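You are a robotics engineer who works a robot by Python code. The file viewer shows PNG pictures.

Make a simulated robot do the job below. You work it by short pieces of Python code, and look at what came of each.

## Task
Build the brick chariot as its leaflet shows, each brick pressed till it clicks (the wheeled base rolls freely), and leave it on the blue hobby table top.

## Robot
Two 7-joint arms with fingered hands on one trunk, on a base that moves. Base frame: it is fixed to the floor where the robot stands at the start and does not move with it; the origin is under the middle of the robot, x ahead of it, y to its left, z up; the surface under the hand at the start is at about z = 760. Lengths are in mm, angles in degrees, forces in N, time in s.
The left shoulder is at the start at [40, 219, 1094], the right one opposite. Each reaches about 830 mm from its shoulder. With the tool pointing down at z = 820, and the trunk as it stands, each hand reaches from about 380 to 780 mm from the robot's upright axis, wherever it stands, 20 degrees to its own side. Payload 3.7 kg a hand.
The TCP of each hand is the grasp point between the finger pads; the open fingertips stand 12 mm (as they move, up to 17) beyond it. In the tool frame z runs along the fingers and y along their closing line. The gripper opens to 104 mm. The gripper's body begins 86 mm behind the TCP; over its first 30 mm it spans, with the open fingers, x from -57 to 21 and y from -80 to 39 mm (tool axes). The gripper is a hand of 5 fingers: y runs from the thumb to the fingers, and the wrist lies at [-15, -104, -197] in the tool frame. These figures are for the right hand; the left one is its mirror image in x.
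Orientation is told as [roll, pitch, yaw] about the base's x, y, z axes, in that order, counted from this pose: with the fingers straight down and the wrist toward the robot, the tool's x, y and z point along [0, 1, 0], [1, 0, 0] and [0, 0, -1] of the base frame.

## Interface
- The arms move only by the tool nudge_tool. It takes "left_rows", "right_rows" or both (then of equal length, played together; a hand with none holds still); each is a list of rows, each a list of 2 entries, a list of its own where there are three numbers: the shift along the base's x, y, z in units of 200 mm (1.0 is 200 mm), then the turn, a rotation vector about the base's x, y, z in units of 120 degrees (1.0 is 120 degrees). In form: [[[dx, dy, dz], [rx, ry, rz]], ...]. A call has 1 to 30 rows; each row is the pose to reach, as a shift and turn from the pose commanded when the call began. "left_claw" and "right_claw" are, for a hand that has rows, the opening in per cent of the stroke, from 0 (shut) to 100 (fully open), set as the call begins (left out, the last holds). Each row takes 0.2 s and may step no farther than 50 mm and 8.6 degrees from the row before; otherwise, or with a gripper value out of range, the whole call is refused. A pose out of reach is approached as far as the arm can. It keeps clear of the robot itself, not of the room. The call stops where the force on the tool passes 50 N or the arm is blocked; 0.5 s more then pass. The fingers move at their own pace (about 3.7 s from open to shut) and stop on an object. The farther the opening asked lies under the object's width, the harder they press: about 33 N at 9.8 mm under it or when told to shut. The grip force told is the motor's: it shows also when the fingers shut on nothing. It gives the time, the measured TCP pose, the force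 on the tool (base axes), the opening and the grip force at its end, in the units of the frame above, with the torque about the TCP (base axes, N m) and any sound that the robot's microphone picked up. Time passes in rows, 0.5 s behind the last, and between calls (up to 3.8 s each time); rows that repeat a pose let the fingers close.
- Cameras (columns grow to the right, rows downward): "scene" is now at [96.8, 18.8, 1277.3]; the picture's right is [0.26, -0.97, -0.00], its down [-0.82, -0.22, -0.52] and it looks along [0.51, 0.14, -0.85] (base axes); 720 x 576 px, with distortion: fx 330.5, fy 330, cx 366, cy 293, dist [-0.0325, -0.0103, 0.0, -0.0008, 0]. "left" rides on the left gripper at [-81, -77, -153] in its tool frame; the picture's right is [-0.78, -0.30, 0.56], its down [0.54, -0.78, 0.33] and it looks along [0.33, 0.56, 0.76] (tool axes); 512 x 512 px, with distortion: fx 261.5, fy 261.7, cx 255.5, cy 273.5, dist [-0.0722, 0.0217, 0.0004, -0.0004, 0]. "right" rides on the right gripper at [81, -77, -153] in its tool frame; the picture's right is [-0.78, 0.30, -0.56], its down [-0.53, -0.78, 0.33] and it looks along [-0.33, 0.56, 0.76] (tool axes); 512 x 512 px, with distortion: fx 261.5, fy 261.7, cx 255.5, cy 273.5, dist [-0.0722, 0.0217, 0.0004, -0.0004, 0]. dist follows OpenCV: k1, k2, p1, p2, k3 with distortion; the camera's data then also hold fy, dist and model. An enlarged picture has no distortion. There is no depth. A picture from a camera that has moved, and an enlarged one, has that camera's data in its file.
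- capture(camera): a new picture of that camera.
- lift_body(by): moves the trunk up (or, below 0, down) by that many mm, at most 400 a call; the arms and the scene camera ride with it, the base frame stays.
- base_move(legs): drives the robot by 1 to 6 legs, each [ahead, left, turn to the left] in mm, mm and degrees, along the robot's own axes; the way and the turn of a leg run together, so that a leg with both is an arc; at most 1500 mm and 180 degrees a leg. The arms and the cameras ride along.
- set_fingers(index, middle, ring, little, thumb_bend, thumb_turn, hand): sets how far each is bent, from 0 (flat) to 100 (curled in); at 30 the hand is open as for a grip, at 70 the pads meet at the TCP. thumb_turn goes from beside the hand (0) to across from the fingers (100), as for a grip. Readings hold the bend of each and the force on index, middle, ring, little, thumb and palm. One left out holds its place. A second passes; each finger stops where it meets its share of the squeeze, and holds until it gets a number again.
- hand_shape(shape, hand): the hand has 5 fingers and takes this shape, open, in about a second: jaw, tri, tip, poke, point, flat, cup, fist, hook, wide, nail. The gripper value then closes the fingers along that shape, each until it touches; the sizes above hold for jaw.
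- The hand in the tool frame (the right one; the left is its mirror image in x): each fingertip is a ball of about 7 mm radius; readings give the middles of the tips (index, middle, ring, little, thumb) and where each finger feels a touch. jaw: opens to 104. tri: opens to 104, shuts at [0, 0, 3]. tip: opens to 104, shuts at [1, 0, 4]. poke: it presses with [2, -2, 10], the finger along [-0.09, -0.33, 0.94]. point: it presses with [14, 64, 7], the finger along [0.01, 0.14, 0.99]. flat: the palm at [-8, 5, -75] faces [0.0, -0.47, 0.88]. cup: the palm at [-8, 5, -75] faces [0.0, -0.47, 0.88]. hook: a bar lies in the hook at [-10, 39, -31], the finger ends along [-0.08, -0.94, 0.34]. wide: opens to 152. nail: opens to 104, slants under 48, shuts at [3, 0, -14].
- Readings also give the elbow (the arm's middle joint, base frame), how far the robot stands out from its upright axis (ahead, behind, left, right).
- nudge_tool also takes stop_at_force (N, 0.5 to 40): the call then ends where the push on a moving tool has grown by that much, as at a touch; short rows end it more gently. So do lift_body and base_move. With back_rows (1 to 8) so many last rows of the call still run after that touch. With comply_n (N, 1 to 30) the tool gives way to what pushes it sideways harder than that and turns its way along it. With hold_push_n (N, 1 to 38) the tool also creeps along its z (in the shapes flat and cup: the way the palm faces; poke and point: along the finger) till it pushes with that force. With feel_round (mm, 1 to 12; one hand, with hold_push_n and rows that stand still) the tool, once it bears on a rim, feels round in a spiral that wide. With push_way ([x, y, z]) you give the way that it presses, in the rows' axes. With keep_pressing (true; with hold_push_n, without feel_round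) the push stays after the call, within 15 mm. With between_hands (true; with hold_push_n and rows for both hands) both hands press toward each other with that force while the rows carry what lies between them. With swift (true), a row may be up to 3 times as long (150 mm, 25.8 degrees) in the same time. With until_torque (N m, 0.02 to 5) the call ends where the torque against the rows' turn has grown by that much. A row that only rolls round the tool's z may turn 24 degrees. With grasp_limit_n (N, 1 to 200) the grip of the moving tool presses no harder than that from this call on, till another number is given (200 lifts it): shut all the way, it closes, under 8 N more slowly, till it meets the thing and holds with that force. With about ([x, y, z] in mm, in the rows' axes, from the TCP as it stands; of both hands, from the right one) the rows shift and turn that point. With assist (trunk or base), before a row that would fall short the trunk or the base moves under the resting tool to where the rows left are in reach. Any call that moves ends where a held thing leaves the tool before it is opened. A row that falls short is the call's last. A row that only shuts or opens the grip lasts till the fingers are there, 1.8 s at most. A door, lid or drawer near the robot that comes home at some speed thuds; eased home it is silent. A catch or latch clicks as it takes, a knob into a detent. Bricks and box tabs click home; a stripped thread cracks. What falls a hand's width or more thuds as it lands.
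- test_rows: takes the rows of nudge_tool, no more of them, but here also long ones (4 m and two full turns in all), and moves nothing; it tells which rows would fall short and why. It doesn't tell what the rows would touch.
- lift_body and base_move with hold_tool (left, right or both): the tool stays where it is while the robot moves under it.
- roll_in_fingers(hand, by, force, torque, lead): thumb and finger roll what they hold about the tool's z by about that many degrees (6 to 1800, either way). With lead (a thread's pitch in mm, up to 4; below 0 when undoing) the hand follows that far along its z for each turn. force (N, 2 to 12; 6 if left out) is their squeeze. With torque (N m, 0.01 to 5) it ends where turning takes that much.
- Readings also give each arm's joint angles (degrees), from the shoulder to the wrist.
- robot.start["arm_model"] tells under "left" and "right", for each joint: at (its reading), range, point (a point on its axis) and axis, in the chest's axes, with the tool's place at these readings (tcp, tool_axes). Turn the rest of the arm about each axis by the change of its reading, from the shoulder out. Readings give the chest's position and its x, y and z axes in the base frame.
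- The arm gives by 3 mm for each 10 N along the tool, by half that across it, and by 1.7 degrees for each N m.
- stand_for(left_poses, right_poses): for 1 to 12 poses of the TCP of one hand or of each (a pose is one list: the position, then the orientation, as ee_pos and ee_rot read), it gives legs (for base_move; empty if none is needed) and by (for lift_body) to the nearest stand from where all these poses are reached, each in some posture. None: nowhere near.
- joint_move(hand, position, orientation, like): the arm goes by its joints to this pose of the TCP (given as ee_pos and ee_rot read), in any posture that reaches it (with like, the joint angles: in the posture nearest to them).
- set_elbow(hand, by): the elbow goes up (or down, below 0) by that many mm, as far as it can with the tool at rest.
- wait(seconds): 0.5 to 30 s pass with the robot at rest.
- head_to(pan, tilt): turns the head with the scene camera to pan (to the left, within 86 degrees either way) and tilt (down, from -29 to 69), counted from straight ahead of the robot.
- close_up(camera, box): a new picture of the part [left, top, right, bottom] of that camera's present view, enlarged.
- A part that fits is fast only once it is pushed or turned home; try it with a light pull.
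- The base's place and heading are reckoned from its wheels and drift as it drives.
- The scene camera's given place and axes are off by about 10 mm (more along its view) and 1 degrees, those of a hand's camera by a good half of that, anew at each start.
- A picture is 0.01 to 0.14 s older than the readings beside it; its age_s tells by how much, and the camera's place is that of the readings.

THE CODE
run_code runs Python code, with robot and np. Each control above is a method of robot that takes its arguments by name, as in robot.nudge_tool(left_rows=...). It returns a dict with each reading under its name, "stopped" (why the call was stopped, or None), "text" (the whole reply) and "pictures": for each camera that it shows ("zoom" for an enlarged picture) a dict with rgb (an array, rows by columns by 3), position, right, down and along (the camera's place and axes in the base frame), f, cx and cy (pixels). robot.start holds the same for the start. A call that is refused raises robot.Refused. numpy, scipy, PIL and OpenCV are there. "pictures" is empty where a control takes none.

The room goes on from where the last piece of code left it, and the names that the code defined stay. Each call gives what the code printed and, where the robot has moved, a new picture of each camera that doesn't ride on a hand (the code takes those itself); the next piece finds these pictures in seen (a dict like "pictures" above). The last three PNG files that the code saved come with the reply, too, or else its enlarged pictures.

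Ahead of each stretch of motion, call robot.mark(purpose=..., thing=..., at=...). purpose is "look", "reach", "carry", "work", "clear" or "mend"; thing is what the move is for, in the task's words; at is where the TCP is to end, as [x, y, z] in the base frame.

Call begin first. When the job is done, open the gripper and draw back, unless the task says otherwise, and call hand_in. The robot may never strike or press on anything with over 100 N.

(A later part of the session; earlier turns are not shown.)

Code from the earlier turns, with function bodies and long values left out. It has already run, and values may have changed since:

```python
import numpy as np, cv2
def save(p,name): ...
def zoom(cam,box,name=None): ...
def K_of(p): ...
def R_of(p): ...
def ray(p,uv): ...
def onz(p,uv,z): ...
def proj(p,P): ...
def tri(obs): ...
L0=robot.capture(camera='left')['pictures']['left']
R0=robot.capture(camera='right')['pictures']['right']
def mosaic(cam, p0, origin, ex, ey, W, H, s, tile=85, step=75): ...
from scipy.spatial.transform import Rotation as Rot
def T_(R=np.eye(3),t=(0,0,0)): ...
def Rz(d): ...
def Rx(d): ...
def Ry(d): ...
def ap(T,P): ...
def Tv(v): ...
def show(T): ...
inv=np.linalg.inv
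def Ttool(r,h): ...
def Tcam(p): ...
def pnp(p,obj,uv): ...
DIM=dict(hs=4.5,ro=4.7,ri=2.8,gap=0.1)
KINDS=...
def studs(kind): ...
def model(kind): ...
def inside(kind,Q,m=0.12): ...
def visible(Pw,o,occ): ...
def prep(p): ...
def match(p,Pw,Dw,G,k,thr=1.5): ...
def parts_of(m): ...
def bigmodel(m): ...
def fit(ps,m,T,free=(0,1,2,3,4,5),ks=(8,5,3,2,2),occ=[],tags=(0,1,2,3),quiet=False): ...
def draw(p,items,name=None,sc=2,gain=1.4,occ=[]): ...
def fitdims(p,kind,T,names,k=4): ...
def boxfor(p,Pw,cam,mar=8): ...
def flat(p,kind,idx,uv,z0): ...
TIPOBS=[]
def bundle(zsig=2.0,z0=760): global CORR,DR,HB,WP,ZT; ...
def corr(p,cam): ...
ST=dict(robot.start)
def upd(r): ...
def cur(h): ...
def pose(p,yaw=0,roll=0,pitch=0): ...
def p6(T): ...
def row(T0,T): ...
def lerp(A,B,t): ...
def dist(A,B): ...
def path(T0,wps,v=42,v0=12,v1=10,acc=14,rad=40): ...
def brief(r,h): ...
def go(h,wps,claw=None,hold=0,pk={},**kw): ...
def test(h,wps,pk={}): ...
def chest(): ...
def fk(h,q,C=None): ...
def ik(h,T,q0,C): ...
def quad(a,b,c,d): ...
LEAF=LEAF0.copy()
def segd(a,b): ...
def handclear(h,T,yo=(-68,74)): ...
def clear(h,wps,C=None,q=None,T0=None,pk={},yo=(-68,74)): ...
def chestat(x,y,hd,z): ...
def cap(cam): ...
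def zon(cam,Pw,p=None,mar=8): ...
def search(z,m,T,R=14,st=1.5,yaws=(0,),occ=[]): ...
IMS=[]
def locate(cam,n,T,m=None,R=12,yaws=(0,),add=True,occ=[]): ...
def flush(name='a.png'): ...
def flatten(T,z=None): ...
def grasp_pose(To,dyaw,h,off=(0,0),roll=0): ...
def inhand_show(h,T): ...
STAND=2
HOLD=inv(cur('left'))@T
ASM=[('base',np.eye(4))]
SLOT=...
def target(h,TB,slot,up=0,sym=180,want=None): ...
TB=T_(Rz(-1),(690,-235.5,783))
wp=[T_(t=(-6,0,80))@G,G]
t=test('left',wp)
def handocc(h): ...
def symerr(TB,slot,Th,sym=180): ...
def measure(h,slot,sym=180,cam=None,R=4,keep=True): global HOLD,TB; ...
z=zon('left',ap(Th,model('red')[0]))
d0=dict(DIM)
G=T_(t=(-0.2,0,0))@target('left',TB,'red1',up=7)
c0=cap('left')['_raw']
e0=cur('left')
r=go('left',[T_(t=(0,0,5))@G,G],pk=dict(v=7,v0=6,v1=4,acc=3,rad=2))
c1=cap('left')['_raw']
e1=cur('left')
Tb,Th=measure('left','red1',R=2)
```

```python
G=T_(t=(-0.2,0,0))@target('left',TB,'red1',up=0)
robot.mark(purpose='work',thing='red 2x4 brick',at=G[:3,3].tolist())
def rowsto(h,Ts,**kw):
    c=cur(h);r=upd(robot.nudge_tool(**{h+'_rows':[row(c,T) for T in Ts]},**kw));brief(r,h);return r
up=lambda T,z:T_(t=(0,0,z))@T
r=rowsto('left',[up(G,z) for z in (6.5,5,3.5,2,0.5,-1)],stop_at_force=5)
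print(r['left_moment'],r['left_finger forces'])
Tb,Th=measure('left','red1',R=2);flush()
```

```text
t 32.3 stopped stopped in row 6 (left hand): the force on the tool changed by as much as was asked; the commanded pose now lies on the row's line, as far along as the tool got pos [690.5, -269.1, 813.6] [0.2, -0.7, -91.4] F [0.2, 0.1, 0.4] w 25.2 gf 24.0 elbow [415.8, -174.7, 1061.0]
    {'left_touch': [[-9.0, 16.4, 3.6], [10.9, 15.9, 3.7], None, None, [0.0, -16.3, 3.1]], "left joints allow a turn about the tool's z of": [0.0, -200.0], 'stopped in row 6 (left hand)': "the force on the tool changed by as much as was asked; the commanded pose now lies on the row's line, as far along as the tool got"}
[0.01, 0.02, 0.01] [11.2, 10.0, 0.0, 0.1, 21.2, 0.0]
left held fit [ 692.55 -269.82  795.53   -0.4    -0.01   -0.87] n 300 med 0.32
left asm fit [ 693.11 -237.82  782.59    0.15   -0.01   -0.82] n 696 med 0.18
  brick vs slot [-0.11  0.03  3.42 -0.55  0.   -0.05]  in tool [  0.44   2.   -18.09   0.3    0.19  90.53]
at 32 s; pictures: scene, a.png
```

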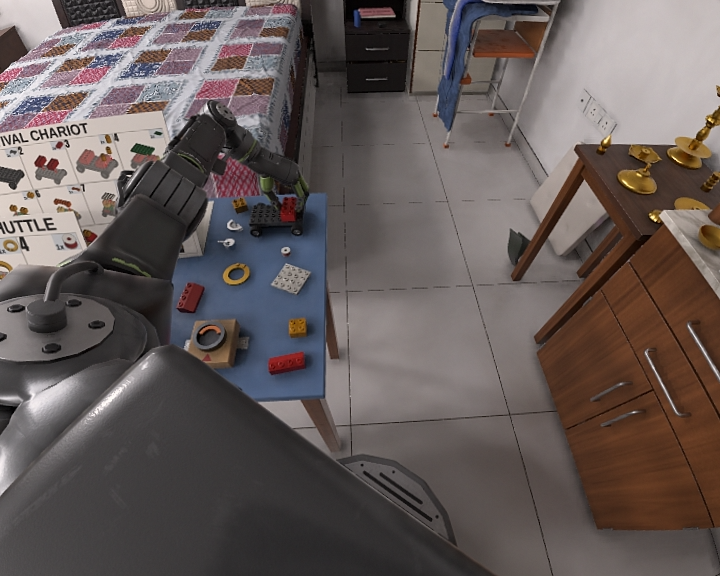

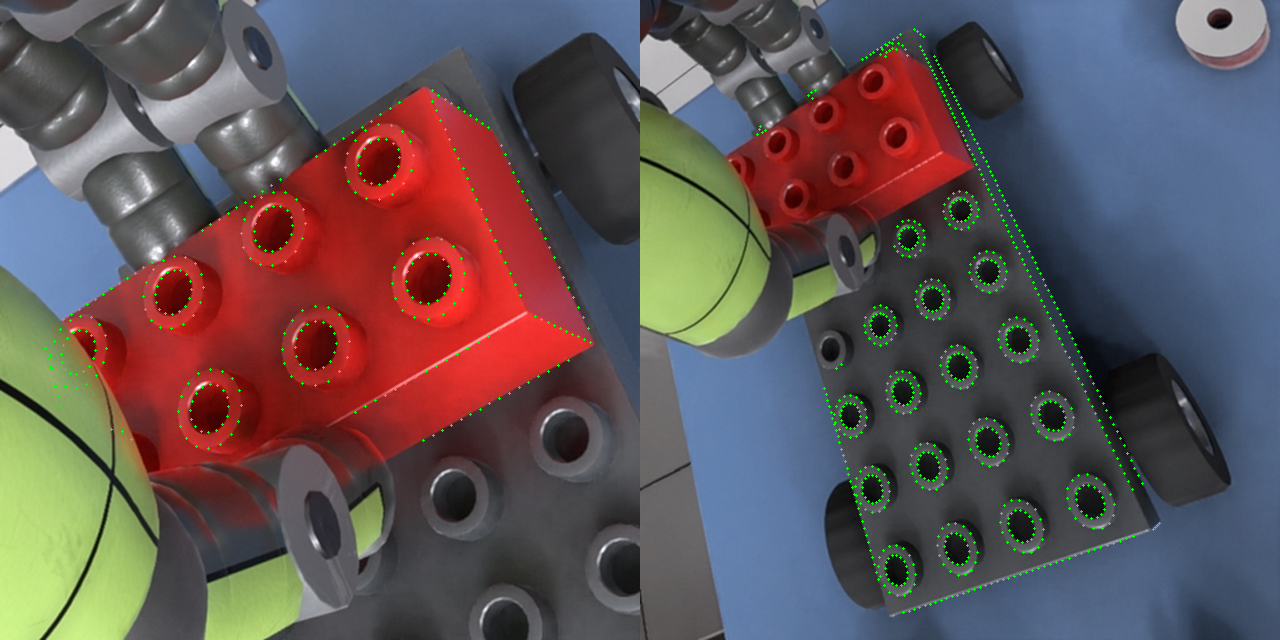

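```python
c=cur('left')
r=rowsto('left',[c]*6,hold_push_n=18,keep_pressing=True)
print(r['text'][:1100])
Tb,Th=measure('left','red1',R=2);flush()
```

```text
t 33.8 stopped None pos [691.6, -272.1, 811.8] [0.4, -1.2, -91.2] F [-1.1, 0.2, 17.3] w 25.5 gf 25.3 elbow [422.0, -184.6, 1060.4]
    {'left_mean force': [-0.69, 0.37, 13.39], 'left_still pressing with': 18, 'left_touch': [[-8.9, 15.8, 3.5], [9.8, 15.5, 2.8], None, None, [-0.7, -15.4, 1.8]], 'right_mean force': [-0.12, 0.11, 0.07], "left joints allow a turn about the tool's z of": [0.0, -190.0]}
time: 33.8
left_ee_pos: [691.6, -272.1, 811.8]
left_ee_rot: [0.4, -1.2, -91.2]
left_force: [-1.1, 0.2, 17.3]
left_mean force: [-0.69, 0.37, 13.39]
left_still pressing with: 18
left_moment: [0.02, 0.02, 0.05]
left_grip_width: 25.5
left_gripper_force: 25.3
left_shape: tri
left_bend: [61.0, 61.0, 100.0, 100.0, 59.0, 100.0]
left_finger forces: [12.9, 13.1, 0.1, 0.0, 25.9, 0.1]
left_fingertips: [[-8.3, 19.5, 2.6], [10.0, 19.7, 2.9], [24.7, -4.6, -65.4], [37.6, -5.9, -71.0], [0.4, -21.9, 1.8]]
left_touch: [[-8.9, 15.8, 3.5], [9.8, 15.5, 2.8], -, -, [-0.7, -15.4, 1.8]]
left_joint angles: [57.0, 47.8, -26.0, 20.6, 85.9, -84.9, -97.2]
left_elbow: [422.0, -184.6, 1060.4]
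right_ee_pos: [196.0, -847.8, 1102.1]
right_ee_rot: [0.2, 0.0, -35.3]
right_force: [-0.9, 1.4, -0.3]
right_mean force: [-0.12, 0.11, 0.07]
right_moment: [-0.01, 0.03, 0.04]
right_grip_width: 103.7
right_gripper_force: 0.2
right_shape: jaw
right_bend: [30.0, 30.0, 30.0, 30.0, 30.0, 97.0]
right_finger forces: [0.1, 0.0, 0.1, 0.2, 0.0, 0.1]
right_fingertips: [[6.5, 58.2, 3.6], [-11.4, 60.1, 4.1], [-28.1, 59.0, -0.2], [-42.4, 56.8
left held fit [ 691.14 -272.05  795.01   -1.07    0.11   -0.86] n 304 med 0.36
left asm fit [ 691.68 -240.04  782.46    0.06   -0.05   -0.78] n 714 med 0.18
  brick vs slot [-0.09  0.01  2.98 -1.13  0.16 -0.08]  in tool [ -0.39  -0.58 -16.78   0.13   0.5   90.35]
at 34 s; pictures: scene, a.png
```

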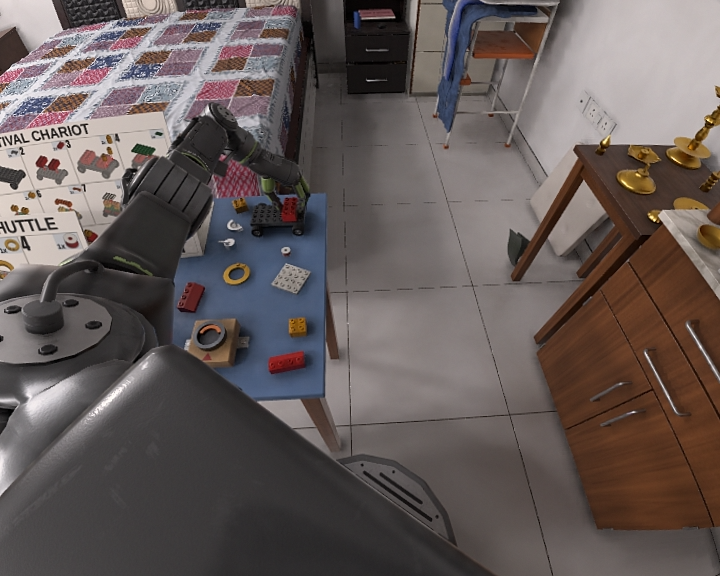

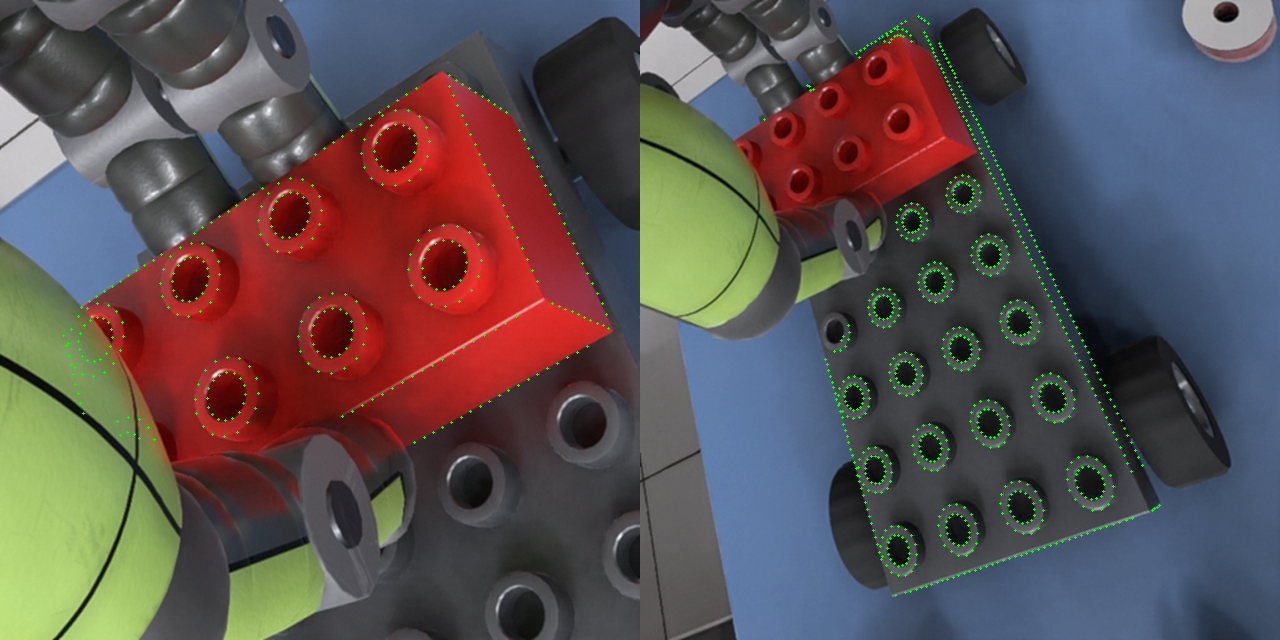

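```python
c=cur('left')
r=rowsto('left',[c]*6,hold_push_n=28,keep_pressing=True)
print(r['left_finger forces'],r['left_moment'])
Tb,Th=measure('left','red1',R=3);flush()
```

```text
t 35.2 stopped None pos [691.1, -272.3, 808.1] [0.7, -1.3, -91.5] F [-1.7, -0.5, 27.4] w 25.7 gf 26.2 elbow [425.8, -197.6, 1069.7]
    {'left_mean force': [-2.32, 0.0, 23.19], 'left_still pressing with': 28, 'left_touch': [[-9.7, 16.3, 3.3], [8.6, 16.3, 2.8], None, None, [-0.1, -15.7, 3.1]], 'right_mean force': [0.21, 0.1, -0.08], "left joints allow a turn about the tool's z of": [0.0, -190.0], 'heard': 'click'}
[14.4, 14.2, 0.0, 0.0, 30.4, 0.0] [0.04, 0.04, 0.01]
left held fit [ 689.26 -273.12  792.34   -0.03   -0.     -0.93] n 306 med 0.36
left asm fit [ 689.82 -241.08  782.76    0.18    0.01   -0.89] n 726 med 0.18
  brick vs slot [-0.06 -0.02  0.08 -0.21 -0.01 -0.04]  in tool [  0.51  -2.01 -15.75   1.28   0.69  90.57]
at 35 s; pictures: scene, a.png
```

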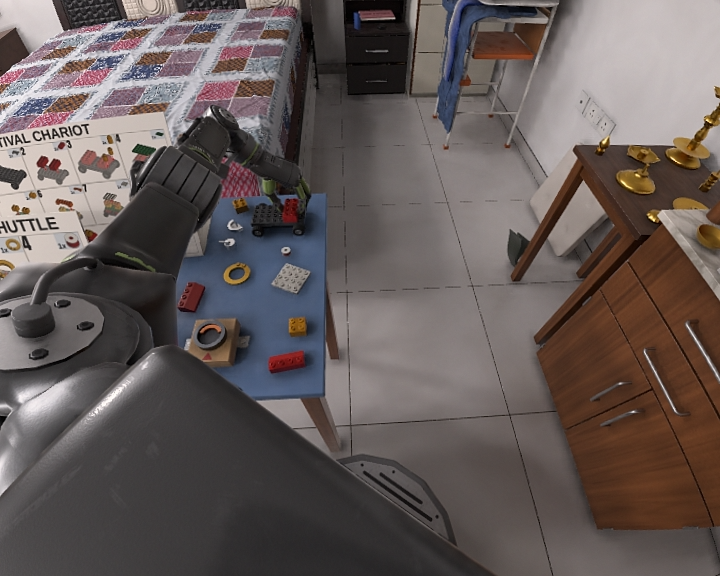

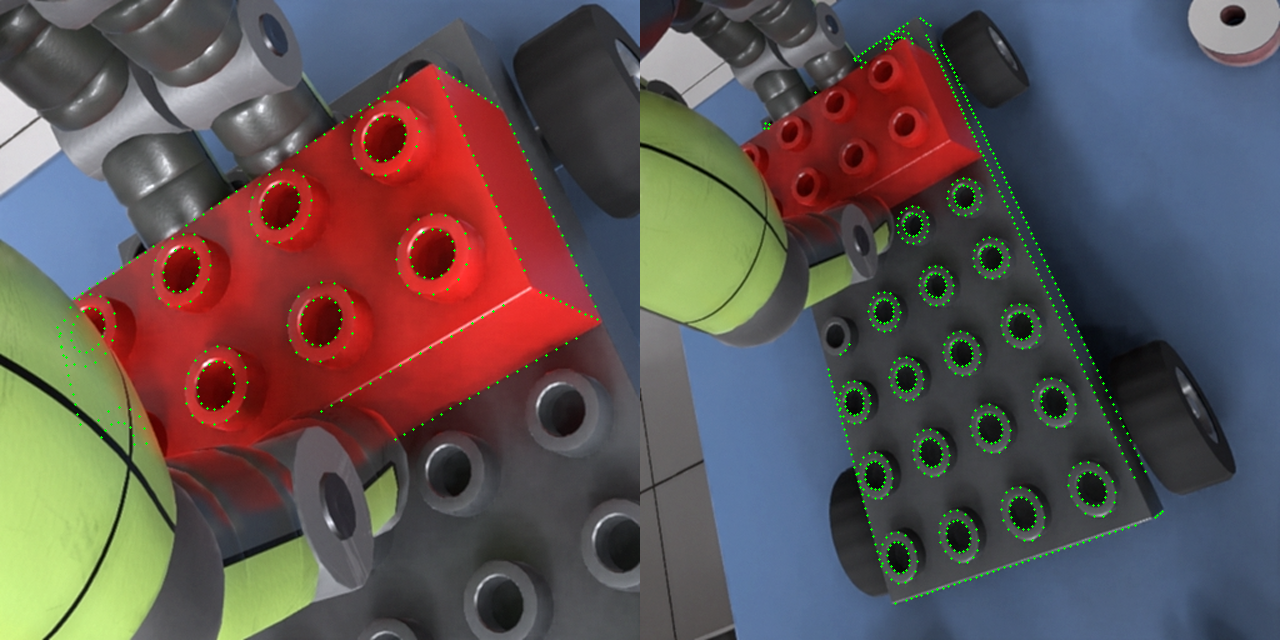

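```python
ASM.append(SLOT['red1'])
c=cur('left')
robot.mark(purpose='clear',thing='red 2x4 brick',at=(c[:3,3]+[0,0,40]).tolist())
r=rowsto('left',[up(c,4),up(c,8)])
if r['left_force'][2]<7:
    r=go('left',[],claw=46,hold=1)
    TB=locate('left','asm',TB,m=ASM,R=4,add=False,occ=handocc('left'));flush()
```

```text
t 35.9 stopped None pos [690.6, -271.5, 809.0] [0.4, -1.1, -91.4] F [-0.1, -0.5, 15.9] w 25.5 gf 25.5 elbow [420.3, -186.1, 1059.2]
    {'left_touch': [[-9.9, 16.3, 4.1], [9.3, 16.1, 3.3], None, None, [-0.6, -15.6, 1.9]], "left joints allow a turn about the tool's z of": [0.0, -190.0]}
at 36 s; pictures: scene
```

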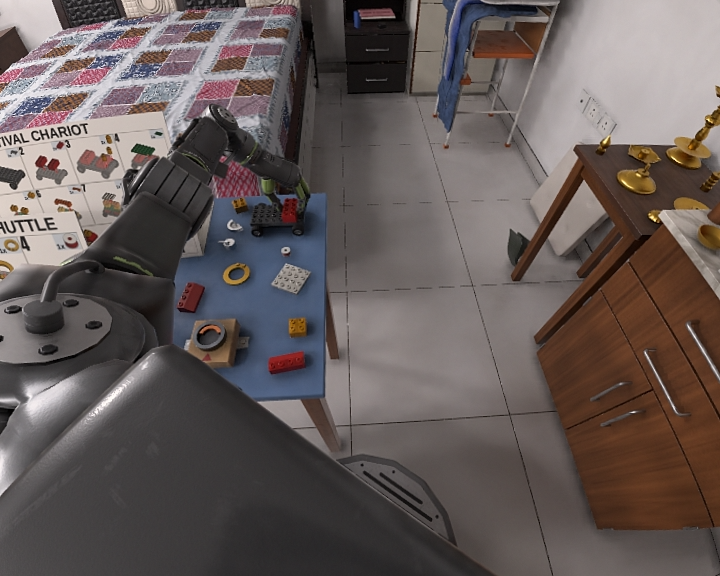

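```python
c=cur('left')
r=rowsto('left',[up(c,5.5),up(c,10.5)])
if r['left_force'][2]<7:
    r=go('left',[],claw=46,hold=1)
    TB=locate('left','asm',TB,m=ASM,R=5,add=False,occ=handocc('left'));flush()
```

```text
t 36.9 stopped None pos [690.0, -269.9, 809.4] [0.1, -0.7, -91.4] F [-0.3, -0.2, -1.3] w 24.8 gf 22.8 elbow [417.0, -173.1, 1055.0]
    {'left_touch': [[-9.3, 15.9, 4.2], [7.8, 15.8, 2.4], None, None, [0.5, -15.9, 2.8]], "left joints allow a turn about the tool's z of": [0.0, -200.0]}
t 38.2 stopped None pos [690.2, -269.7, 809.7] [0.1, -0.7, -91.3] F [1.5, 0.9, -0.1] w 47.6 gf 0.0 elbow [417.0, -173.1, 1055.0]
    {'left_mean force': [0.08, 0.02, -0.38], 'right_mean force': [0.09, -0.11, 0.09], "left joints allow a turn about the tool's z of": [0.0, -200.0]}
left asm fit [ 689.65 -236.63  783.18    0.04   -0.06   -1.11] n 1062 med 0.20
at 38 s; pictures: scene, a.png
```

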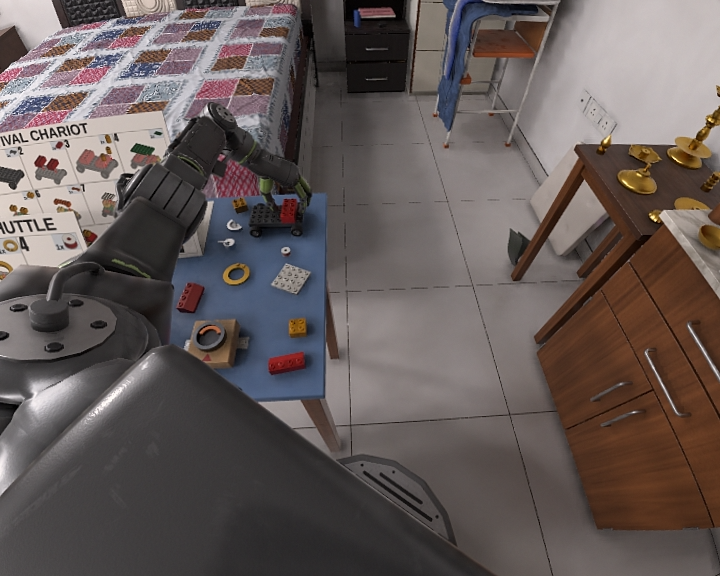

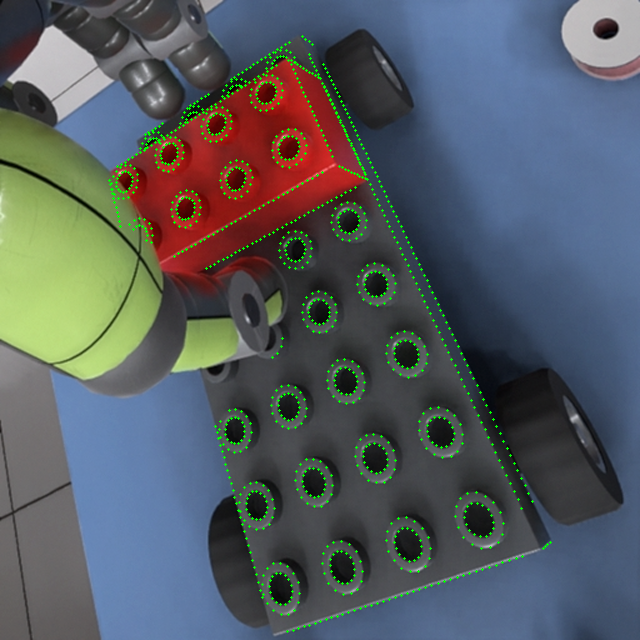

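```python
def leg(a,b):
    th=np.radians(b[2]-a[2]);d=Rz(-a[2])[:2,:2]@(np.array(b[:2])-a[:2])
    V=np.eye(2) if abs(th)<1e-6 else np.array([[np.sin(th),-(1-np.cos(th))],[1-np.cos(th),np.sin(th)]])/th
    u=np.linalg.solve(V,d);mn=1e9
    for s in np.linspace(.01,1,60):
        t=th*s+1e-9;q=np.array(a[:2])+Rz(a[2])[:2,:2]@(np.array([[np.sin(t),-(1-np.cos(t))],[1-np.cos(t),np.sin(t)]])/t@u*s)-DRIFT
        for lo,hi in (((271,-339),(311,-297)),((255,545),(300,590))): mn=min(mn,np.linalg.norm(q-np.clip(q,lo,hi))-262)
    print('leg',u.round(),round(b[2]-a[2],1),'table leg clearance',round(mn));return [float(u[0]),float(u[1]),float(b[2]-a[2])],mn
DRIFT=np.array([1.5,0.5])
def drive(*stops):
    global STAND
    a=ST['robot x, y, heading'];L=[]
    for b in stops:
        l,mn=leg(a,b);assert mn>12;L.append(l);a=b
    r=upd(robot.base_move(legs=L));STAND+=1;print('t',r['time'],r['stopped'],r['robot x, y, heading'],r.get('heard'));return r
def RB(): x,y,hd=ST['robot x, y, heading'];return T_(Rz(hd),(x,y,0))
c=cur('left');wp=[up(c,70),RB()@pose((470,480,1090),-62)]
clear('left',wp,yo=(-45,55));leg(ST['robot x, y, heading'],(-40,20,0))
robot.mark(purpose='clear',thing='red 2x4 brick',at=wp[-1][:3,3].tolist())
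r=go('left',wp)
TB=locate('scene','asm',TB,m=ASM,R=6,add=False)
robot.mark(purpose='reach',thing='second red 2x4 brick',at=[420,464,779])
drive((-40,20,0))
Trb=locate('left','redB',WP['redB'],R=12);flush()
```

```text
{'fing': 203, 'thumb': 158, 'body': 62, 'cam': 124, 'upper': 64, 'fore': 55, 'ik': 0} q [  71.   60.  -23.   61.   91. -112.  -60.] elbow [ 420. -130. 1127.] wrist [ 658. -190. 1287.]
leg [-142.  416.] 35.3 table leg clearance 16
t 40.6 stopped None pos [630.8, -291.3, 1090.8] [0.3, 0.0, -97.2] F [-0.5, 0.2, -0.4] w 47.1 gf 0.1 elbow [412.4, -114.6, 1138.4]
    {"left joints allow a turn about the tool's z of": [20.0, -210.0]}
scene asm fit [ 687.98 -235.84  784.85    0.06    0.     -1.13] n 1270 med 0.17
leg [-142.  416.] 35.3 table leg clearance 16
t 43.9 None [-40.0, 16.0, -0.2] None
left redB fit [420.28 461.82 760.36  -0.91   0.28  21.55] n 403 med 0.25
at 44 s; pictures: scene, a.png
```

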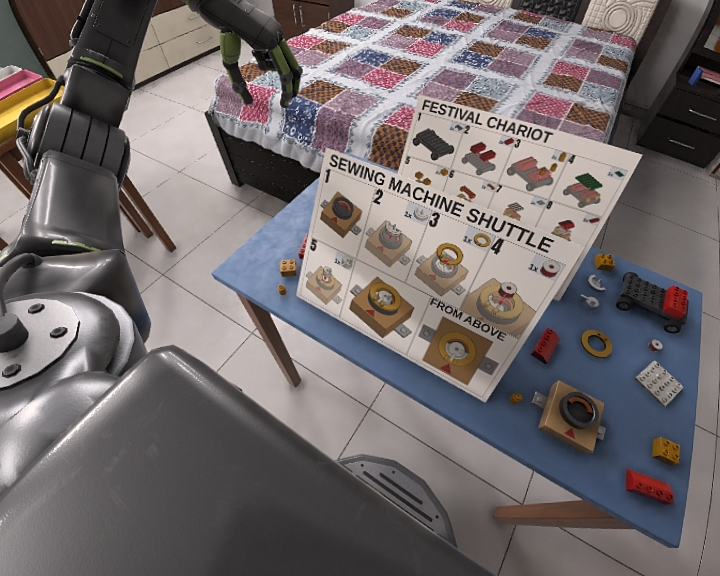

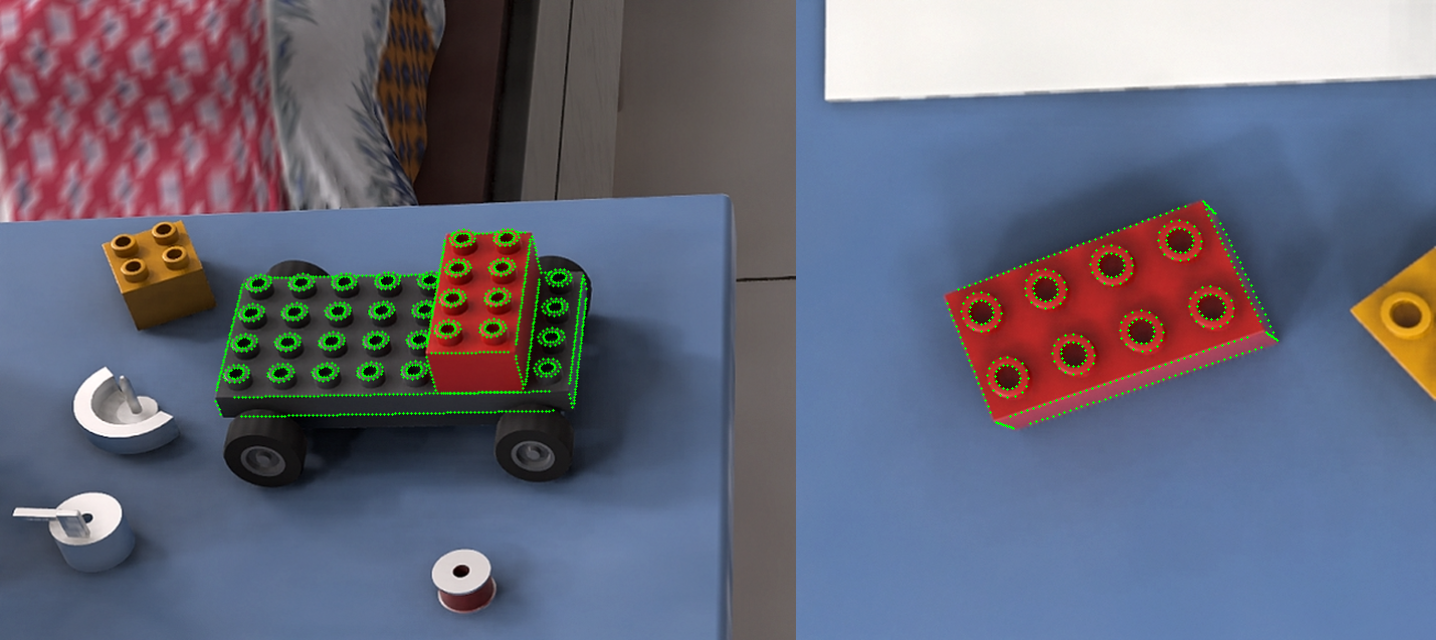

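```python
def handclear(h,T,yo=(-45,52)):
    m=np.array([-1,1,1] if h=='left' else [1,1,1]);Q=ap(inv(T),LEAF)*m
    def box(lo,hi): return np.linalg.norm(np.maximum(0,np.maximum(np.array(lo)-Q,Q-np.array(hi))),axis=1).min()
    return dict(fing=box((-22,0,-70),(24,yo[1],13)),thumb=box((-15,yo[0],-86),(20,0,13)),body=min(box((-58,-55,-116),(24,41,-25)),box((-58,-80,-129),(24,0,-86)),segd(ap(T,m*[-15,-40,-115]),ap(T,m*[-15,-104,-197]))-42),cam=np.linalg.norm(Q-[81,-77,-153],axis=1).min()-30)
G=grasp_pose(flatten(Trb,ZT),-90,18)
wp=[T_(t=(4,42,210))@G,T_(t=(0,22,110))@G,T_(t=(0,2,40))@G]
clear('left',wp+[G],yo=(-45,52));t=test('left',wp+[G])
assert 'every row is in reach' in t
r=go('left',wp)
Trb=locate('left','redB',Trb,R=5,occ=handocc('left'));print('in tool',inhand_show('left',Trb));flush()
```

```text
{'fing': 22, 'thumb': 57, 'body': 20, 'cam': 91, 'upper': 238, 'fore': 109, 'ik': 0} q [ 33.  58. -32.  62. 101. -76. -85.] elbow [ 113.  503. 1025.] wrist [396. 564. 976.]
10 rows: every row is in reach
left fingertips at the last pose, as now bent (base frame): [[424.0, 429.0, 776.0], [440.0, 435.0, 776.0], [441.0, 476.0, 835.0], [451.0, 481.0, 842.0], [409.0, 489.0, 777.0]]
t 46.2 stopped None pos [419.0, 461.7, 817.7] [-0.1, 0.1, -68.5] F [0.4, 0.0, 0.2] w 47.1 gf 0.1 elbow [103.9, 509.6, 1041.8]
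    {"left joints allow a turn about the tool's z of": [100.0, -230.0]}
left redB fit [419.19 461.23 759.77   0.06   0.26  21.42] n 351 med 0.30
in tool [  0.6    0.11 -57.93  -0.04   0.16  89.92]
at 46 s; pictures: scene, a.png
```

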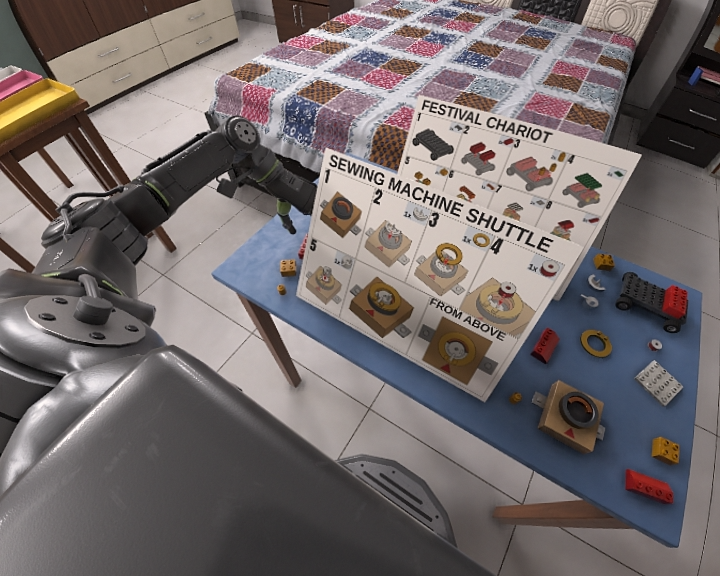

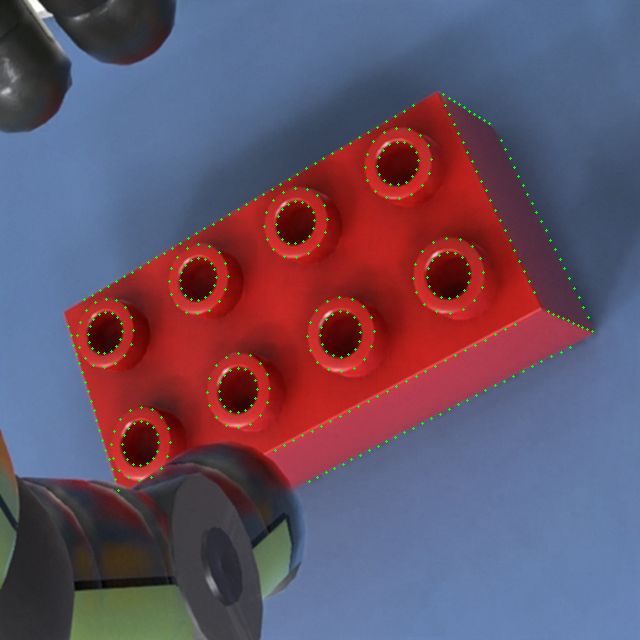

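```python
Ms=[inv(e)@c for e,c in ((Ttool(robot.start,'left'),Tcam(L0)),(e0,c0),(e1,c1),(cur('left'),cap('left')['_raw']))]
Mr=[inv(e)@c for e,c in ((Ttool(robot.start,'right'),Tcam(R0)),(cur('right'),cap('right')['_raw']))]
MOUNT={'left':T_(Rot.from_matrix([m[:3,:3] for m in Ms]).mean().as_matrix(),(-81,-77,-152.7)),'right':T_(Rot.from_matrix([m[:3,:3] for m in Mr]).mean().as_matrix(),(81,-77,-152.7))}
print([show(m) for m in Ms+Mr])
TIPOBS=[(h,ap(inv(MOUNT[h])@(Ms[0] if h=='left' else Mr[0]),Pc),v,sg) for h,Pc,v,sg in TIPOBS]
s=bundle();print({k:show(v)[[0,1,5]] for k,v in DR.items()})
def corr(p,cam):
    q={k:v for k,v in p.items()};q['_raw']=Tcam(p);T=(Tcam(p) if cam=='scene' else cur(cam)@MOUNT[cam])@CORR[cam]
    q['position']=T[:3,3];q['right'],q['down'],q['along']=T[:3,0],T[:3,1],T[:3,2];return q
Trb=locate('left','redB',Trb,R=3,occ=handocc('left'),add=False);print('in tool',inhand_show('left',Trb));IMS.clear()
G=grasp_pose(Trb,-90,18)
r=go('left',[G],pk=dict(v=18,v1=6,acc=7))
Trb=locate('left','redB',Trb,R=3,occ=handocc('left'),add=False);e=inhand_show('left',Trb);print('in tool',e)
if len(fit.M[0][2])>250 and abs(e[0])<3 and abs(e[2]+18)<1.6:
    r=go('left',[],claw=18,hold=3);print(r['left_finger forces'])
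    T=locate('left','redB',Trb,R=3,occ=handocc('left'),add=False);print('in tool',inhand_show('left',T));HOLD=inv(cur('left'))@T
flush()
```

```text
[array([ -81.63,  -77.11, -151.62,   23.48,  -33.88, -159.01]), array([ -80.79,  -76.69, -152.08,   23.44,  -33.87, -159.07]), array([ -79.36,  -75.3 , -150.66,   23.7 ,  -33.88, -159.32]), array([ -81.99,  -76.85, -152.82,   23.64,  -33.82, -159.12]), array([  80.  ,  -74.57, -152.77,   23.66,   33.81,  159.19]), array([  82.53,  -77.02, -153.47,   23.54,   33.8 ,  159.18])]
scene [-0.21 -0.13 10.57 -0.72 -0.81 -0.89] +- [1.71 1.36 1.14 0.07 0.11 0.16]
left [-2.07 -3.66 -5.77 -0.17  0.08 -0.46] +- [0.53 0.62 0.86 0.11 0.09 0.13]
right [-0.44 -6.23 10.47  0.15 -0.37  0.55] +- [0.55 0.65 1.1  0.13 0.09 0.15]
table 760.0038967685041 0.7209910158396514 base h 21.891002609076835 rms 0.653617820346743
{1: array([-0.76,  0.06, -0.04]), 2: array([ 0.04, -0.07, -0.1 ]), 3: array([ 3.54, -3.84,  0.59]), 0: array([0., 0., 0.])}
left redB fit [419.54 461.73 758.8    0.11   0.13  21.74] n 351 med 0.30
in tool [  0.28   0.62 -58.9    0.01   0.03  90.24]
t 47.4 stopped None pos [419.1, 461.7, 778.5] [0.3, 0.1, -68.0] F [0.5, 0.1, -0.8] w 47.1 gf 0.0 elbow [106.0, 501.5, 1027.7]
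    {"left joints allow a turn about the tool's z of": [90.0, -240.0]}
left redB fit [419.07 461.83 759.43   0.08  -0.23  22.01] n 325 med 0.29
in tool [ -0.1   -0.08 -19.07  -0.02   0.07  90.01]
t 49.1 stopped None pos [419.2, 461.7, 778.8] [0.4, 0.1, -68.0] F [-0.1, 0.8, 1.2] w 24.1 gf 22.6 elbow [106.0, 501.5, 1027.7]
    {'left_mean force': [-0.05, 0.23, 0.13], 'left_touch': [[-8.4, 16.2, 4.0], [9.8, 15.7, 4.9], None, None, [0.2, -16.2, 1.7]], 'right_mean force': [0.06, -0.03, 0.06], "left joints allow a turn about the tool's z of": [90.0, -240.0]}
[11.6, 11.7, 0.0, 0.0, 23.3, 0.0]
left redB fit [419.37 461.62 760.29   0.4   -0.49  22.92] n 285 med 0.29
in tool [  0.17  -0.01 -18.51   0.31  -0.09  90.92]
at 49 s; pictures: scene, a.png
```

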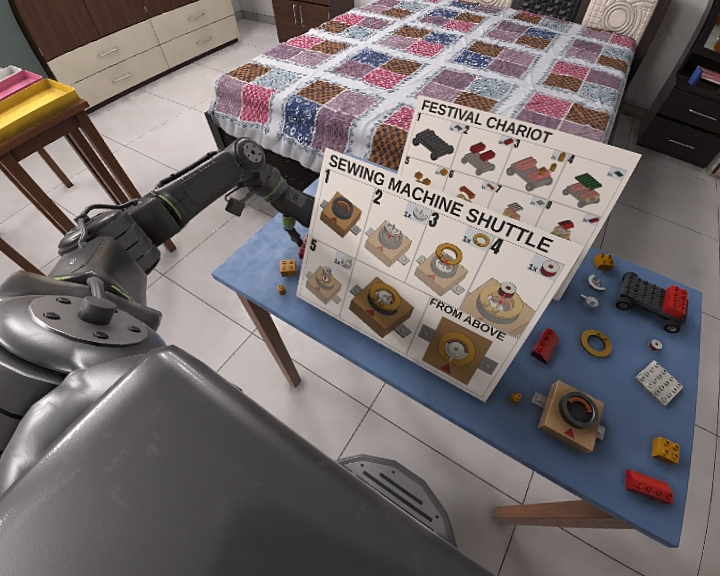

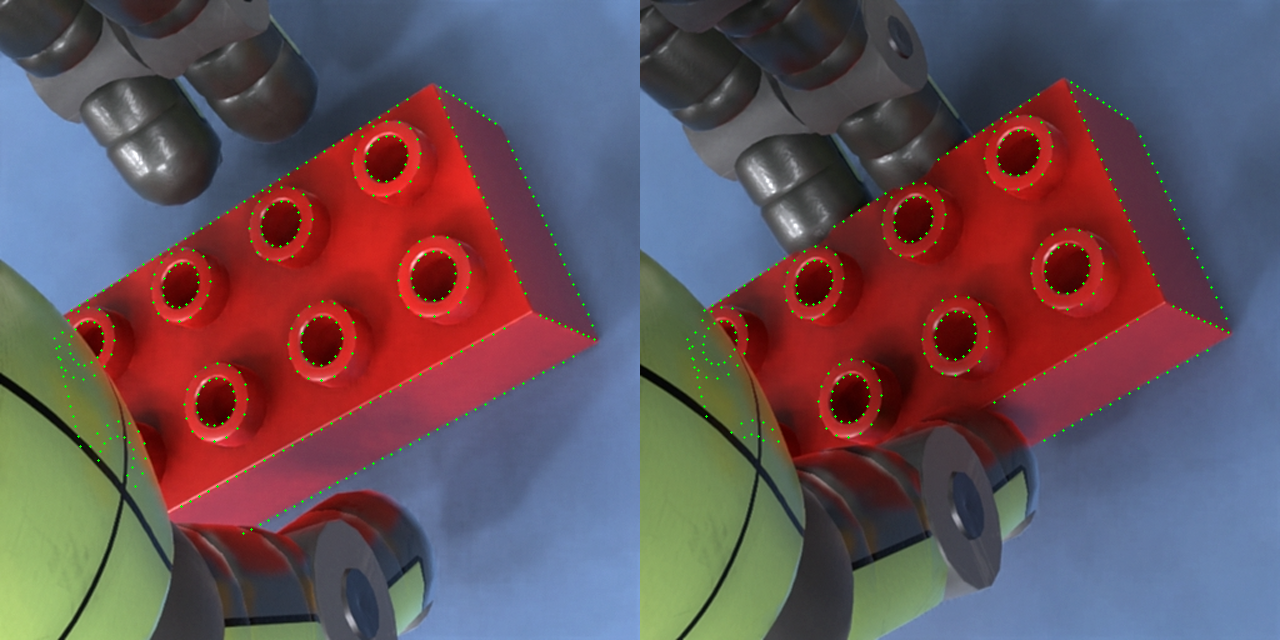

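```python
c=cur('left');wp=[T_(t=(0,4,45))@c,T_(t=(0,24,115))@c,T_(t=(4,46,215))@c,pose((470,490,1085),0)]
q=clear('left',wp);test('left',wp)
rel=inv(RB())@wp[-1]
for st in ((-30,-400,-25),(-30,-400,-30),(-30,-430,-25)):
    B=T_(Rz(st[2]),(st[0],st[1],0));print(st,show(B@rel)[:3]);leg(ST['robot x, y, heading'],st)
    clear('left',[pose((660,-225,930),75),pose((688,-205,860),89),pose((688,-205,790),89)],C=chestat(*st,1164),q=q,T0=B@rel,yo=(-45,50))
```

```text
{'fing': 8, 'thumb': 57, 'body': 19, 'cam': 98, 'upper': 247, 'fore': 113, 'ik': 0} q [ 63.  69. -30.  89.  71. -87.   9.] elbow [ 119.  533. 1125.] wrist [ 366.  505. 1282.]
17 rows: every row is in reach
left fingertips at the last pose, as now bent (base frame): [[491.0, 482.0, 1081.0], [491.0, 499.0, 1081.0], [464.0, 516.0, 1149.0], [464.0, 528.0, 1154.0], [451.0, 490.0, 1083.0]]
(-30, -400, -25) [ 631.79 -183.63 1085.  ]
leg [ 101. -407.] -24.8 table leg clearance 25
{'fing': 91, 'thumb': 142, 'body': 97, 'cam': 200, 'upper': 50, 'fore': 68, 'ik': 0} q [ 66.  23. -52.  20.  22. -91. 110.] elbow [ 395. -237. 1057.] wrist [ 671. -309.  987.]
(-30, -400, -30) [ 648.13 -242.14 1085.  ]
leg [ 119. -404.] -29.8 table leg clearance 21
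{'fing': 91, 'thumb': 142, 'body': 97, 'cam': 200, 'upper': 46, 'fore': 64, 'ik': 0} q [ 61.  36. -56.  37.  30. -97. 116.] elbow [ 405. -199. 1044.] wrist [ 671. -309.  987.]
(-30, -430, -25) [ 631.79 -213.63 1085.  ]
leg [ 108. -436.] -24.8 table leg clearance 23
{'fing': 91, 'thumb': 142, 'body': 97, 'cam': 200, 'upper': 64, 'fore': 82, 'ik': 0} q [ 63.  27. -45.  25.  17. -92. 108.] elbow [ 392. -240. 1046.] wrist [ 671. -309.  987.]
at 49 s; pictures: scene
```

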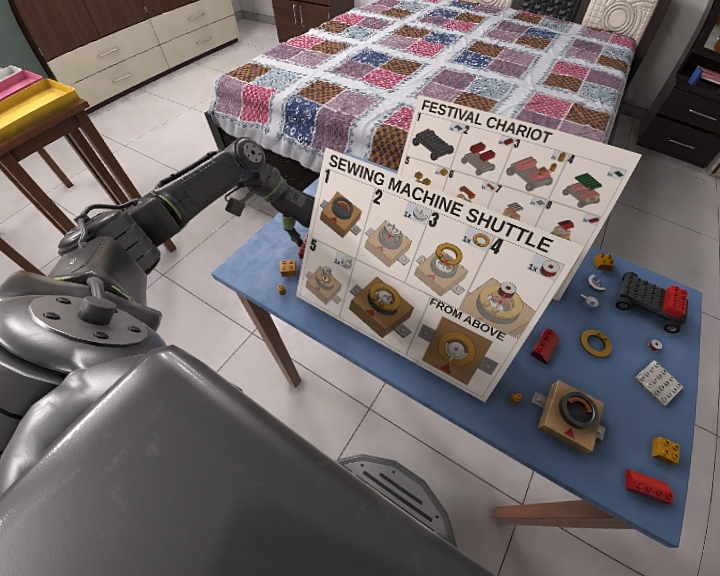

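```python
robot.mark(purpose='carry',thing='second red 2x4 brick',at=[688,-204,811])
wp=[T_(t=(0,4,45))@c,T_(t=(0,26,115))@c,T_(t=(4,54,215))@c,pose((480,515,1088),0)];clear('left',wp)
r=go('left',wp)
drive((-33,-412,-30))
TB=locate('scene','asm',TB,m=ASM,R=12,add=False)
T=locate('left','held',cur('left')@HOLD,m='red',R=2,add=False,occ=handocc('left'));print('in tool',inhand_show('left',T));HOLD=inv(cur('left'))@T
TB=locate('left','asm',TB,m=ASM,R=6,add=False,occ=handocc('left')+[('red',T)]);flush()
TB=flatten(TB,782.3)
G=target('left',TB,'red2',up=26,want=89);print(p6(G))
wp=[pose(G[:3,3]+[-20,-15,100],78),up(G,30),G]
clear('left',wp,yo=(-45,50));t=test('left',wp+[up(G,-45)])
```

```text
{'fing': 9, 'thumb': 57, 'body': 19, 'cam': 98, 'upper': 247, 'fore': 113, 'ik': 0} q [ 66.  67. -31.  82.  71. -87.   4.] elbow [ 128.  530. 1128.] wrist [ 376.  530. 1285.]
t 53.5 stopped None pos [481.2, 515.8, 1088.2] [-0.1, -0.4, -0.3] F [-0.3, -0.7, -0.4] w 25.1 gf 23.7 elbow [127.1, 528.7, 1128.8]
    {'left_touch': [[-8.1, 16.0, 4.4], [8.8, 15.7, 3.9], None, None, [-0.7, -16.0, 2.0]], "left joints allow a turn about the tool's z of": [70.0, -140.0]}
leg [ 120. -416.] -29.8 table leg clearance 22
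t 56.3 None [-33.1, -420.6, -30.0] None
scene asm fit [ 688.34 -242.07  782.99    0.01   -0.03   -1.09] n 1254 med 0.16
left held fit [ 666.65 -248.82 1068.52   -0.01    0.1    59.31] n 298 med 0.33
in tool [ -0.17   0.76 -18.67   0.29  -0.3   89.62]
left asm fit [ 688.62 -242.32  783.21   -0.27   -0.07   -1.26] n 1391 med 0.25
[689.9794123903815, -210.26355973145803, 836.5775390380932, -0.30119745279008175, -0.2900638310451628, 89.12953397207683]
{'fing': 97, 'thumb': 148, 'body': 104, 'cam': 205, 'upper': 57, 'fore': 75, 'ik': 0} q [  62.   41.  -55.   46.   31. -104.  115.] elbow [ 408. -190. 1058.] wrist [ 672. -316. 1033.]
21 rows: every row is in reach
left fingertips at the last pose, as now bent (base frame): [[699.0, -193.0, 788.0], [682.0, -193.0, 788.0], [664.0, -217.0, 858.0], [653.0, -218.0, 862.0], [689.0, -234.0, 790.0]]
at 56 s; pictures: scene
```

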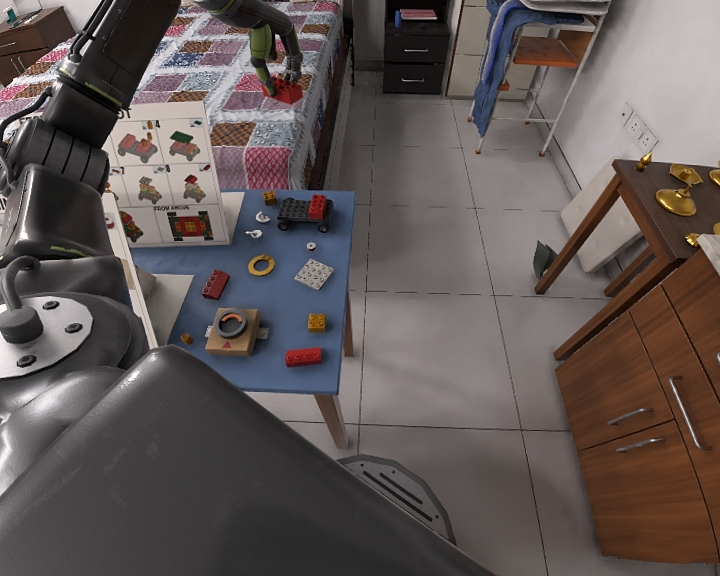

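```python
G=target('left',TB,'red2',up=14,want=89)
r=go('left',[pose(G[:3,3]+[-20,-15,112],78),up(G,35),G])
Tb,Th=measure('left','red2');flush()
```

```text
t 61.3 stopped None pos [691.8, -211.6, 825.3] [0.0, -0.6, 89.1] F [-0.8, -0.8, -0.8] w 24.9 gf 23.5 elbow [402.3, -196.8, 1052.7]
    {'left_touch': [[-7.7, 16.0, 3.3], [8.5, 15.8, 4.4], None, None, [0.8, -15.5, 2.4]], "left joints allow a turn about the tool's z of": [170.0, -10.0]}
left held fit [ 691.08 -211.2   806.26   -0.66   -0.29  178.92] n 294 med 0.37
left asm fit [ 688.84 -240.91  782.37   -0.22    0.18   -1.01] n 852 med 0.35
  brick vs slot [ 1.64 -2.35 14.41  0.88  0.11 -0.07]  in tool [  0.19   0.72 -19.04  -0.06  -0.29  89.82]
at 61 s; pictures: scene, a.png
```

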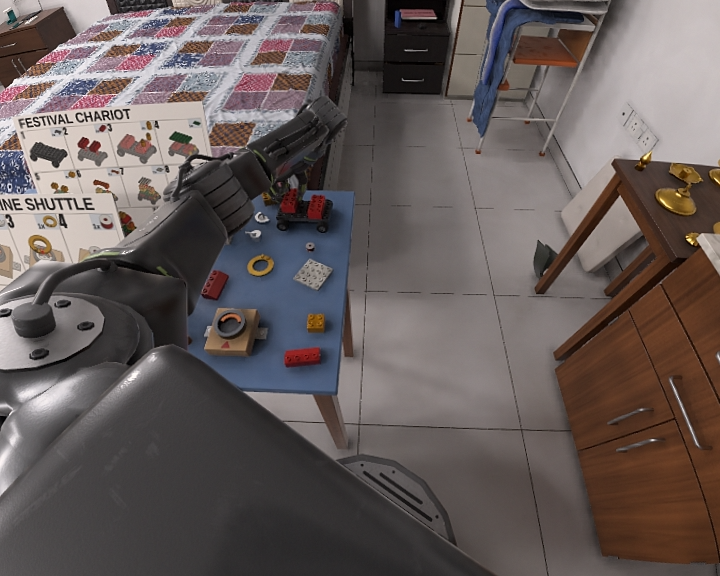

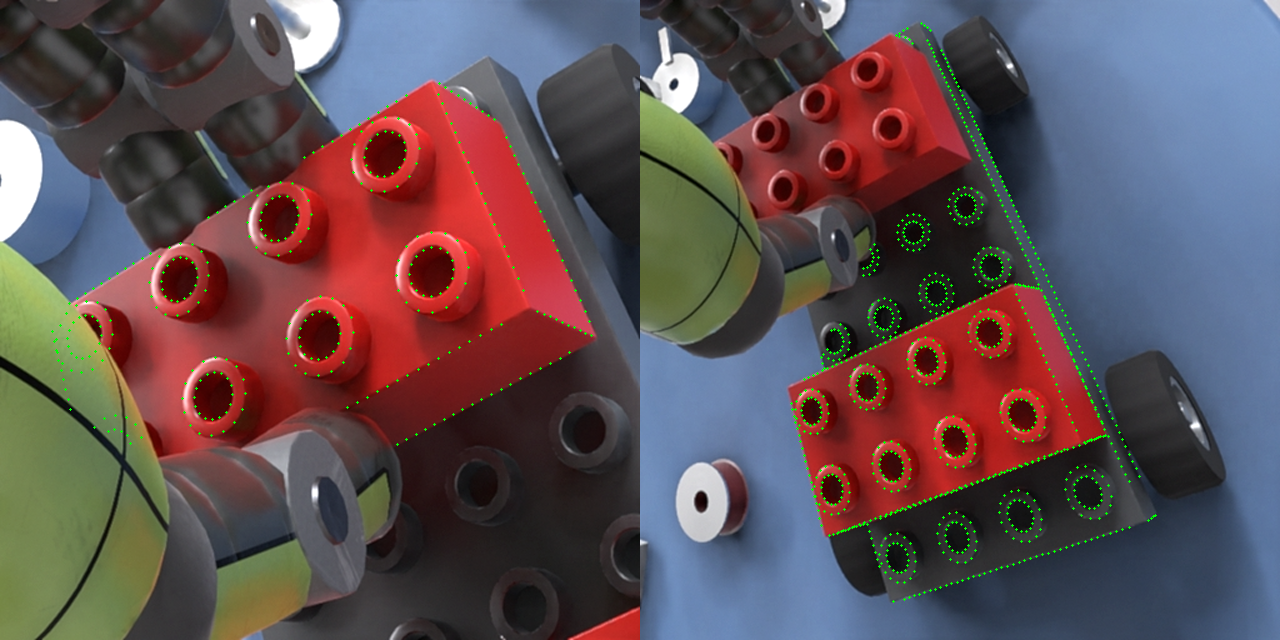

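```python
def touch(h,slot,sym=180,f=4,zs=(10,7.5,5.5,3.5,1.5,-0.5,-2.5)):
    G=target(h,TB,slot,sym=sym)
    r=rowsto(h,[up(G,z) for z in zs],stop_at_force=f)
    Tb,Th=measure(h,slot,sym=sym,R=3);return show(symerr(Tb,slot,Th,sym))
def press(h,slot,F,n=9,sym=180,**kw):
    r=rowsto(h,[cur(h)]*n,hold_push_n=F,**kw);print(r[h+'_finger forces'])
    Tb,Th=measure(h,slot,sym=sym,R=4);return r,show(symerr(Tb,slot,Th,sym))
robot.mark(purpose='work',thing='second red 2x4 brick',at=target('left',TB,'red2')[:3,3].tolist())
e=touch('left','red2');IMS.clear()
if max(abs(e[:2]))<0.7 and e[2]<4.0: r,e=press('left','red2',30);flush()
```

```text
t 63.3 stopped stopped in row 7 (left hand): the force on the tool changed by as much as was asked; the commanded pose now lies on the row's line, as far along as the tool got pos [689.4, -210.6, 812.3] [0.0, 0.5, 89.1] F [-0.7, 0.5, 1.7] w 25.1 gf 23.6 elbow [401.9, -197.1, 1047.7]
    {'left_touch': [[-8.7, 15.1, 4.2], [9.1, 15.7, 4.5], None, None, [0.0, -15.8, 1.6]], "left joints allow a turn about the tool's z of": [160.0, -10.0], 'stopped in row 7 (left hand)': "the force on the tool changed by as much as was asked; the commanded pose now lies on the row's line, as far along as the tool got"}
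left held fit [ 688.87 -210.62  793.45    0.43   -0.14  179.36] n 291 med 0.35
left asm fit [ 688.76 -242.96  781.02   -0.33    0.19   -0.62] n 837 med 0.34
  brick vs slot [-0.28  0.27  3.01 -0.1  -0.05 -0.02]  in tool [  0.14   0.53 -18.85  -0.07  -0.14  90.26]
t 65.3 stopped None pos [689.9, -211.0, 807.7] [-0.9, 0.5, 89.3] F [-2.8, -0.1, 28.5] w 26.5 gf 27.5 elbow [403.9, -203.9, 1045.8]
    {'left_mean force': [-1.65, 0.09, 21.46], 'left_touch': [[-7.9, 16.3, 5.1], [7.7, 15.2, 3.6], None, None, [-0.6, -17.4, 2.3]], 'right_mean force': [0.0, -0.15, -0.06], "left joints allow a turn about the tool's z of": [110.0, -10.0], 'heard': 'click'}
[15.2, 14.6, 0.0, 0.0, 27.8, 0.1]
left held fit [ 689.3  -211.37  791.7    -0.19   -0.37  179.47] n 299 med 0.32
left asm fit [ 689.2  -243.67  782.64   -0.26    0.2    -0.5 ] n 837 med 0.33
  brick vs slot [-0.21  0.26 -0.39  0.45  0.17 -0.04]  in tool [ -0.24   0.85 -15.99  -0.69  -1.26  90.17]
at 65 s; pictures: scene, a.png
```

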